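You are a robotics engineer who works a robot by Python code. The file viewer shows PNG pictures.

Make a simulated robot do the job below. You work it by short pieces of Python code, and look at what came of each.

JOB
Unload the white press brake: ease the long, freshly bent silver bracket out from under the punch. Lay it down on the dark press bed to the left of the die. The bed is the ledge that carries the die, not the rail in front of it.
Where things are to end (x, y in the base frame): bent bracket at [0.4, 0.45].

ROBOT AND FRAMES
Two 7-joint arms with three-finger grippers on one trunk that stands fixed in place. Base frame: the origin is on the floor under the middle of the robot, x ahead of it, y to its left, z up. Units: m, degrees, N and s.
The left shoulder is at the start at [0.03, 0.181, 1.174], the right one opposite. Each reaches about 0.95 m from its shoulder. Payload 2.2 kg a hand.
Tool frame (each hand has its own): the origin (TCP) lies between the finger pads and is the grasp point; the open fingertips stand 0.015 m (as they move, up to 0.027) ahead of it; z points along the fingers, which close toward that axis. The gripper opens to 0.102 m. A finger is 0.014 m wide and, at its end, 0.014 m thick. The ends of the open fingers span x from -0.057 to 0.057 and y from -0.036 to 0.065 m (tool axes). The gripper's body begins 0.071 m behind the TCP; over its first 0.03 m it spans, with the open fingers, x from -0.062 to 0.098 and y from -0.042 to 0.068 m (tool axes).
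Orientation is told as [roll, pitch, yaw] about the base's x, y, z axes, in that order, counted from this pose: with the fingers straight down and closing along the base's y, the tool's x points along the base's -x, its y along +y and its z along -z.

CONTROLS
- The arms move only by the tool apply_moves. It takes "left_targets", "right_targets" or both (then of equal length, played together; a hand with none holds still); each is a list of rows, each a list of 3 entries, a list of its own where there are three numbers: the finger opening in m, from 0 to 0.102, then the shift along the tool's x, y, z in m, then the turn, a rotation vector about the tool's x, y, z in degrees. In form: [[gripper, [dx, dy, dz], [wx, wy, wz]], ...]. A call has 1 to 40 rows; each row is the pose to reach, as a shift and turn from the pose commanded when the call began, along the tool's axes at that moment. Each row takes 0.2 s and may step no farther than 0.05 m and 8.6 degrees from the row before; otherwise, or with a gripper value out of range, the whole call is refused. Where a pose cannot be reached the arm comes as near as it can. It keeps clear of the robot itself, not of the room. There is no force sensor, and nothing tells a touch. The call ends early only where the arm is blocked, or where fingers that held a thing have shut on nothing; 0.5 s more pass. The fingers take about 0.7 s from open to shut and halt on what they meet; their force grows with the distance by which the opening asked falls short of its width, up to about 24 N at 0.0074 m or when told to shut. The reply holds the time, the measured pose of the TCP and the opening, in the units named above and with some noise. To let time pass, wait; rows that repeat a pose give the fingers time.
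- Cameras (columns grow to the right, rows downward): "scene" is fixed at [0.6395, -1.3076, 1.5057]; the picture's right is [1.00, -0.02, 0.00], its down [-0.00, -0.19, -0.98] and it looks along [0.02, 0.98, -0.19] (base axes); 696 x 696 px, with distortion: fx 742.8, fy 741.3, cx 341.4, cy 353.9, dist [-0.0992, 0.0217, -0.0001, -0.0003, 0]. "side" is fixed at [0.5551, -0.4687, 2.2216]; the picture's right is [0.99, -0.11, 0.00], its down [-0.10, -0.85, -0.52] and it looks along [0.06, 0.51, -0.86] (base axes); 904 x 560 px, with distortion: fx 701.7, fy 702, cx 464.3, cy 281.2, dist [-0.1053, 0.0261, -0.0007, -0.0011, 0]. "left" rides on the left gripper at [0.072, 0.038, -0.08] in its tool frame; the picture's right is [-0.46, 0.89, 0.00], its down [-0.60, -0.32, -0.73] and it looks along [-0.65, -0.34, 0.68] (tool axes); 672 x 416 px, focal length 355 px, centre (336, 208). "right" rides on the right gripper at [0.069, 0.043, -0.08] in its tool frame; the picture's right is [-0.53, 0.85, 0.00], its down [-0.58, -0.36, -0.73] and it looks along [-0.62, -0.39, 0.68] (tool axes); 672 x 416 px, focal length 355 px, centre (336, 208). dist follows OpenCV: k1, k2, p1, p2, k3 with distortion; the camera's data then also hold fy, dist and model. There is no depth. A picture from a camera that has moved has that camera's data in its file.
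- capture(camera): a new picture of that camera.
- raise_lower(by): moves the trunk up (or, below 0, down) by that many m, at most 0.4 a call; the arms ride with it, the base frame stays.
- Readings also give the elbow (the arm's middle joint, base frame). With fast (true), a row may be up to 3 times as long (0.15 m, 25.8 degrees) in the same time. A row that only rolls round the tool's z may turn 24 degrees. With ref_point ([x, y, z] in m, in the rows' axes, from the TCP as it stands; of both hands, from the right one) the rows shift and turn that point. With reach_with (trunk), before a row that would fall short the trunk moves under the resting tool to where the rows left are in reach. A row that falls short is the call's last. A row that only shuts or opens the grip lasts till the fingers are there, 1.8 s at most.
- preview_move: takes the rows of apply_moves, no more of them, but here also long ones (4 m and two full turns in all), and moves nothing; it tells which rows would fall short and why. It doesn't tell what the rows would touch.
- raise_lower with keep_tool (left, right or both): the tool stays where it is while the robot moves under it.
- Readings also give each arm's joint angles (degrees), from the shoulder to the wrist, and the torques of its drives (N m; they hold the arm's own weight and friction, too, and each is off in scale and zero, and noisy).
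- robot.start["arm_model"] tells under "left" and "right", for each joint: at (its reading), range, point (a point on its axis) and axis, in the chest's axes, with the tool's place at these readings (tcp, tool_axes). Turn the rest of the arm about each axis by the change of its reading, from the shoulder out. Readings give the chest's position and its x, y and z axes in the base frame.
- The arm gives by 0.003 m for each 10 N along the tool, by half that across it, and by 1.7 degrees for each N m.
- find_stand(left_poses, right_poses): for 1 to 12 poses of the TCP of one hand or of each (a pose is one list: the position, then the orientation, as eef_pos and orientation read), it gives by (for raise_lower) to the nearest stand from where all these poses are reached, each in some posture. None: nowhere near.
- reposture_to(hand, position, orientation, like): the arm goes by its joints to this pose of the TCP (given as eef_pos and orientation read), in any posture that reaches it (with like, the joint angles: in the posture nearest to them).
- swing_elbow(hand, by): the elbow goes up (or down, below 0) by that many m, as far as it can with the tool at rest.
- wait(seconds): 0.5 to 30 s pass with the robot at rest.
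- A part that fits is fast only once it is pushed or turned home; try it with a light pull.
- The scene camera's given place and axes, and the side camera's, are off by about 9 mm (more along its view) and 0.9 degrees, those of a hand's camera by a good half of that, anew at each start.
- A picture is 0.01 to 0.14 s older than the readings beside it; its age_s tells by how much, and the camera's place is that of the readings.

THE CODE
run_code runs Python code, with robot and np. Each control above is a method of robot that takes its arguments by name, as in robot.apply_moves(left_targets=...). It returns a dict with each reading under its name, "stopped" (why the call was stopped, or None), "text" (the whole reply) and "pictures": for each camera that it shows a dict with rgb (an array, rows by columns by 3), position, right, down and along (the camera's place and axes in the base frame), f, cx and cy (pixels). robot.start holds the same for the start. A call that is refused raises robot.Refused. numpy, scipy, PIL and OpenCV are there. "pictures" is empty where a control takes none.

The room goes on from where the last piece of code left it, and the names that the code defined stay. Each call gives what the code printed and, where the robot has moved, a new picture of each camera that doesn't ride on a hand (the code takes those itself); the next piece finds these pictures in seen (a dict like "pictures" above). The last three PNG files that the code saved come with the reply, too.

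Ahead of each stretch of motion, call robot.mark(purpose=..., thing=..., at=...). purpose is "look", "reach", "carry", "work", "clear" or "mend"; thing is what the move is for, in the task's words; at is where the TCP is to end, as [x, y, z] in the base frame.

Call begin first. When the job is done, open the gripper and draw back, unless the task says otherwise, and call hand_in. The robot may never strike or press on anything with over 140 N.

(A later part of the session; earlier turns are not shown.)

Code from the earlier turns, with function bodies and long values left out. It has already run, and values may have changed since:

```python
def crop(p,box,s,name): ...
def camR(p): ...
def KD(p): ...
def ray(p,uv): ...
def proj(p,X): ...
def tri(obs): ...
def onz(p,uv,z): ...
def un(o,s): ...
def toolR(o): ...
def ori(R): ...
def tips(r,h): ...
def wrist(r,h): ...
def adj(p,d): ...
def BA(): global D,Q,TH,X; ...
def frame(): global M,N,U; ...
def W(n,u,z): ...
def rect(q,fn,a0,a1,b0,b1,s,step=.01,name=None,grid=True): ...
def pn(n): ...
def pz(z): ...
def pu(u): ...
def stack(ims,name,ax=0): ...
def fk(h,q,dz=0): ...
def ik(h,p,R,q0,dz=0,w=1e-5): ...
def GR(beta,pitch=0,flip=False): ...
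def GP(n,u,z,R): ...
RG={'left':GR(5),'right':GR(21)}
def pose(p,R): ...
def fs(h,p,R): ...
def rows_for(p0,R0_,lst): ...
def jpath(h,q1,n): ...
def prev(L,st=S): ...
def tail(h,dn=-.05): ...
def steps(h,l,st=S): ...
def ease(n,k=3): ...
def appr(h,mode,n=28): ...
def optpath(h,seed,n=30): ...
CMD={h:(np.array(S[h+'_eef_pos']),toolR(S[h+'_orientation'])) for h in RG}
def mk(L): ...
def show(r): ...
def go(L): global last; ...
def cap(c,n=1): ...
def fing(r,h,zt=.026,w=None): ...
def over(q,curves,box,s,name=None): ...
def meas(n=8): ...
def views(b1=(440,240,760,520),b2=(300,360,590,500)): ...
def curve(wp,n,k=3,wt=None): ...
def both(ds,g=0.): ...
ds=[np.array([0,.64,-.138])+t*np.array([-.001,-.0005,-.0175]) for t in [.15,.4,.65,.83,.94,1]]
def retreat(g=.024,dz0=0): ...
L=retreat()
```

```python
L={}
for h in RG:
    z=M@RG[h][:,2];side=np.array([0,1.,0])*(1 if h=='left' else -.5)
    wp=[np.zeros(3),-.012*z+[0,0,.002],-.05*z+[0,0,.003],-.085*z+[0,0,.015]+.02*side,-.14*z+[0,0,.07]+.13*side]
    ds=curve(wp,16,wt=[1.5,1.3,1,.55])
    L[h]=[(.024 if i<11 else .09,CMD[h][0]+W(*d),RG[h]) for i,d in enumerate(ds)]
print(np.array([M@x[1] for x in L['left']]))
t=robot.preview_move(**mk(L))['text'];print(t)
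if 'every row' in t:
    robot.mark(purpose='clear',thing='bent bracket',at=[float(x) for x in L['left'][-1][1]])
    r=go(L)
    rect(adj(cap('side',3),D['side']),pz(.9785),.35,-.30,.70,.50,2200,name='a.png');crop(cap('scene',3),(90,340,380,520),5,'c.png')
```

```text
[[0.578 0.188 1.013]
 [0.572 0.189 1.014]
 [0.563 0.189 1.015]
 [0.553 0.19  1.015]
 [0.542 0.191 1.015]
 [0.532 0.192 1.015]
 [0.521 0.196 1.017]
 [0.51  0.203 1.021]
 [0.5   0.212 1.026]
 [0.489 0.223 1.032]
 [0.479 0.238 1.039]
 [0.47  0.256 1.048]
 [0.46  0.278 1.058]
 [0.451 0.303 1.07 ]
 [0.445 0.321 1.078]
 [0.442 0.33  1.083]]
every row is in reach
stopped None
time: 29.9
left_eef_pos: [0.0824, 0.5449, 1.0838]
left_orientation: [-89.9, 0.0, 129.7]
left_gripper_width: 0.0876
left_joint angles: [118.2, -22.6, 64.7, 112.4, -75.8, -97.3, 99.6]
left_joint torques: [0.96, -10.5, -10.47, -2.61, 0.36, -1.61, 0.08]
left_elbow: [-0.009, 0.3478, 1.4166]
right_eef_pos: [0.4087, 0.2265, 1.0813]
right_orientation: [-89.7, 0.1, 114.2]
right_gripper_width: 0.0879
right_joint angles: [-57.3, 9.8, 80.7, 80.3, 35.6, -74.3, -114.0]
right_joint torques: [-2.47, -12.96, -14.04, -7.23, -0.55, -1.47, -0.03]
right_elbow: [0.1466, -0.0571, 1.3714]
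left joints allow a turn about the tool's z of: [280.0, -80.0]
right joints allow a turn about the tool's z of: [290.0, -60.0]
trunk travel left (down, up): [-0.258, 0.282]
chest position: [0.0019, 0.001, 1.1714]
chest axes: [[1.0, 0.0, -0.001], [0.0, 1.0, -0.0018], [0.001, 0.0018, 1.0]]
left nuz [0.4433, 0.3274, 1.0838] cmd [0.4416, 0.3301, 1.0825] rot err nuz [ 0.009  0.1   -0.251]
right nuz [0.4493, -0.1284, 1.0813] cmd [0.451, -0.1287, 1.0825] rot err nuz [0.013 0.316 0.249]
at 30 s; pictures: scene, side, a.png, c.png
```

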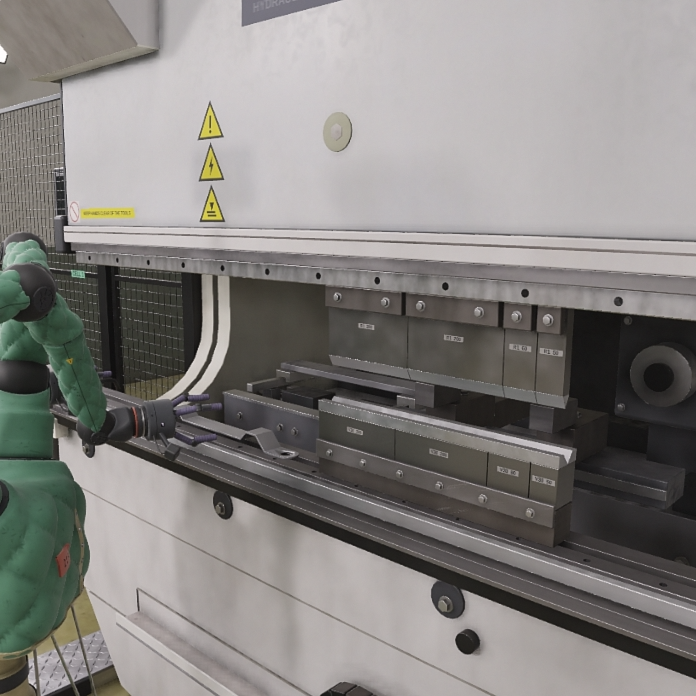

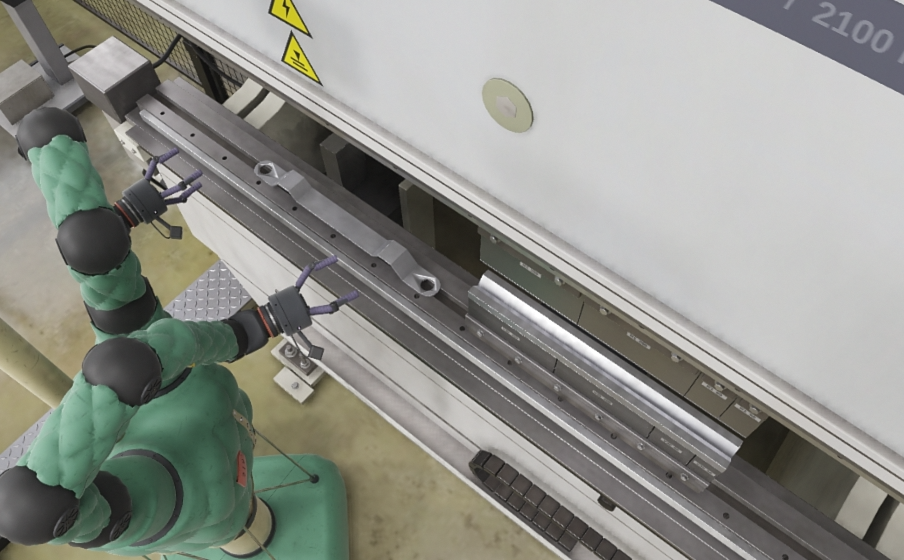

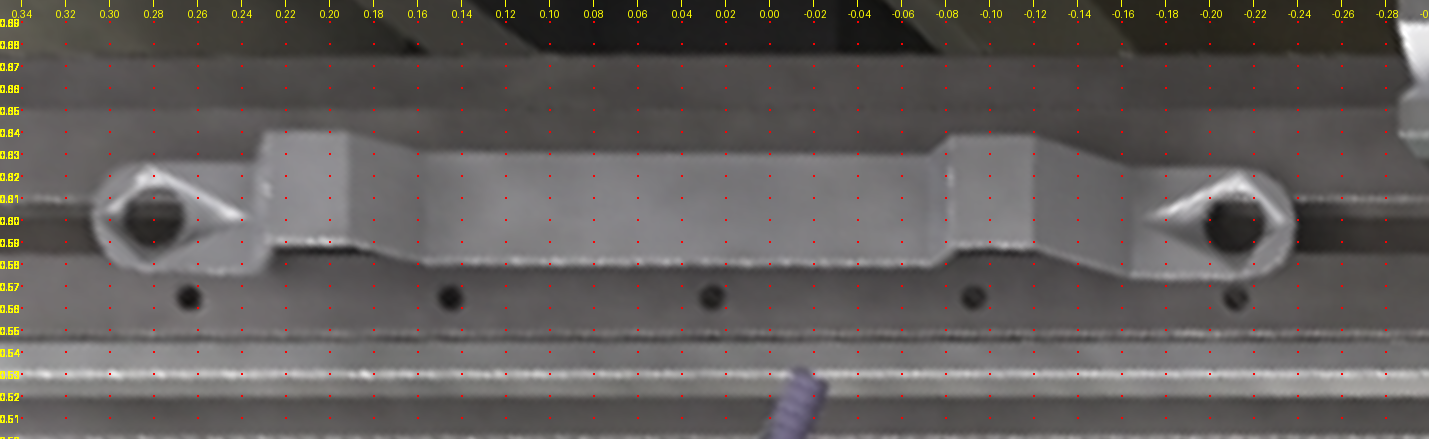

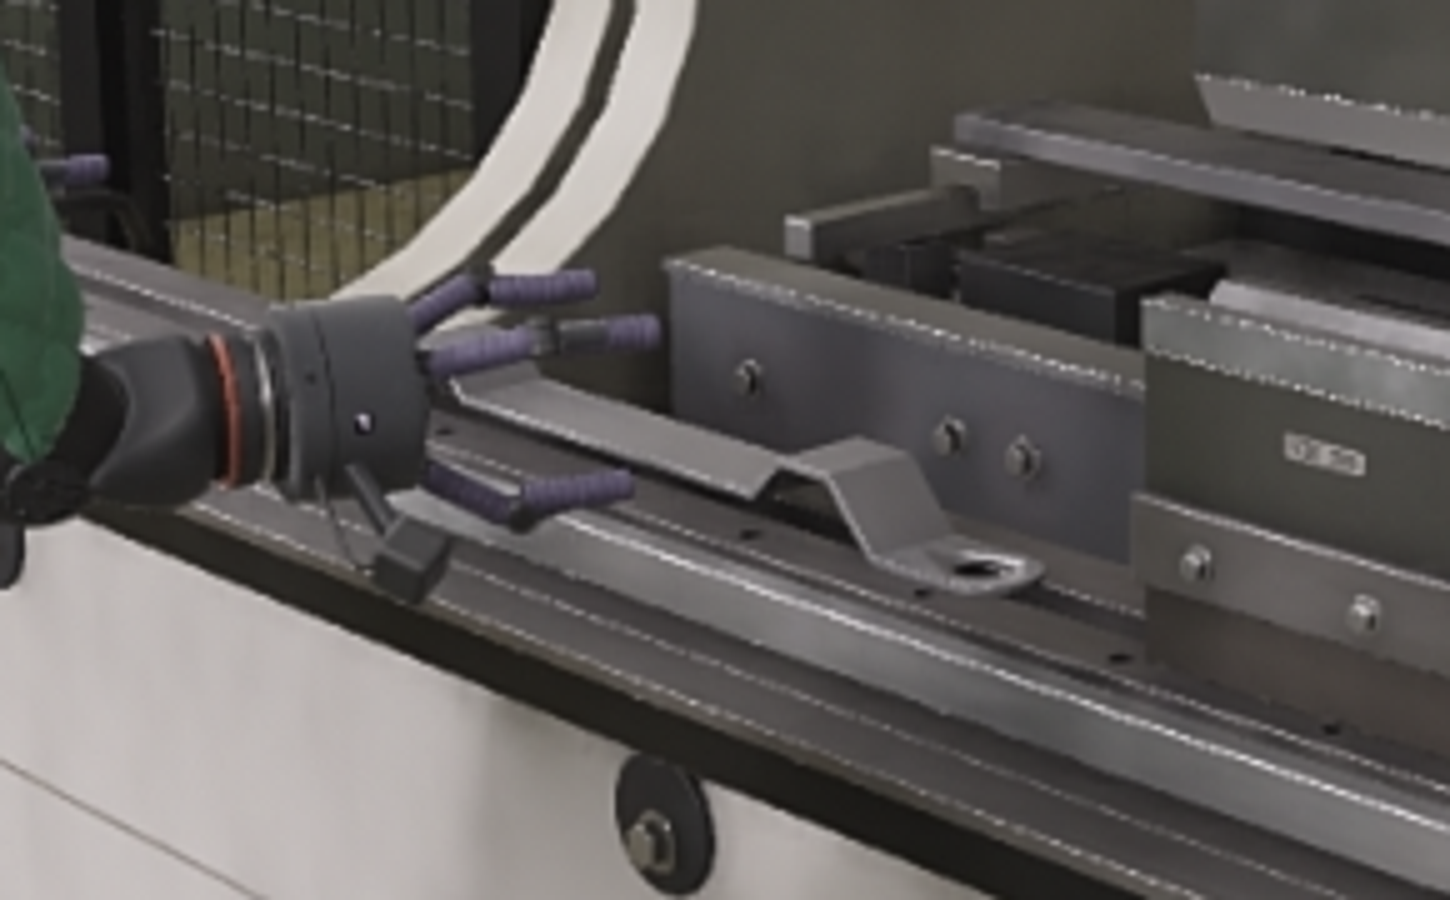

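Request:
hand_in()

```text
Handed in.
```

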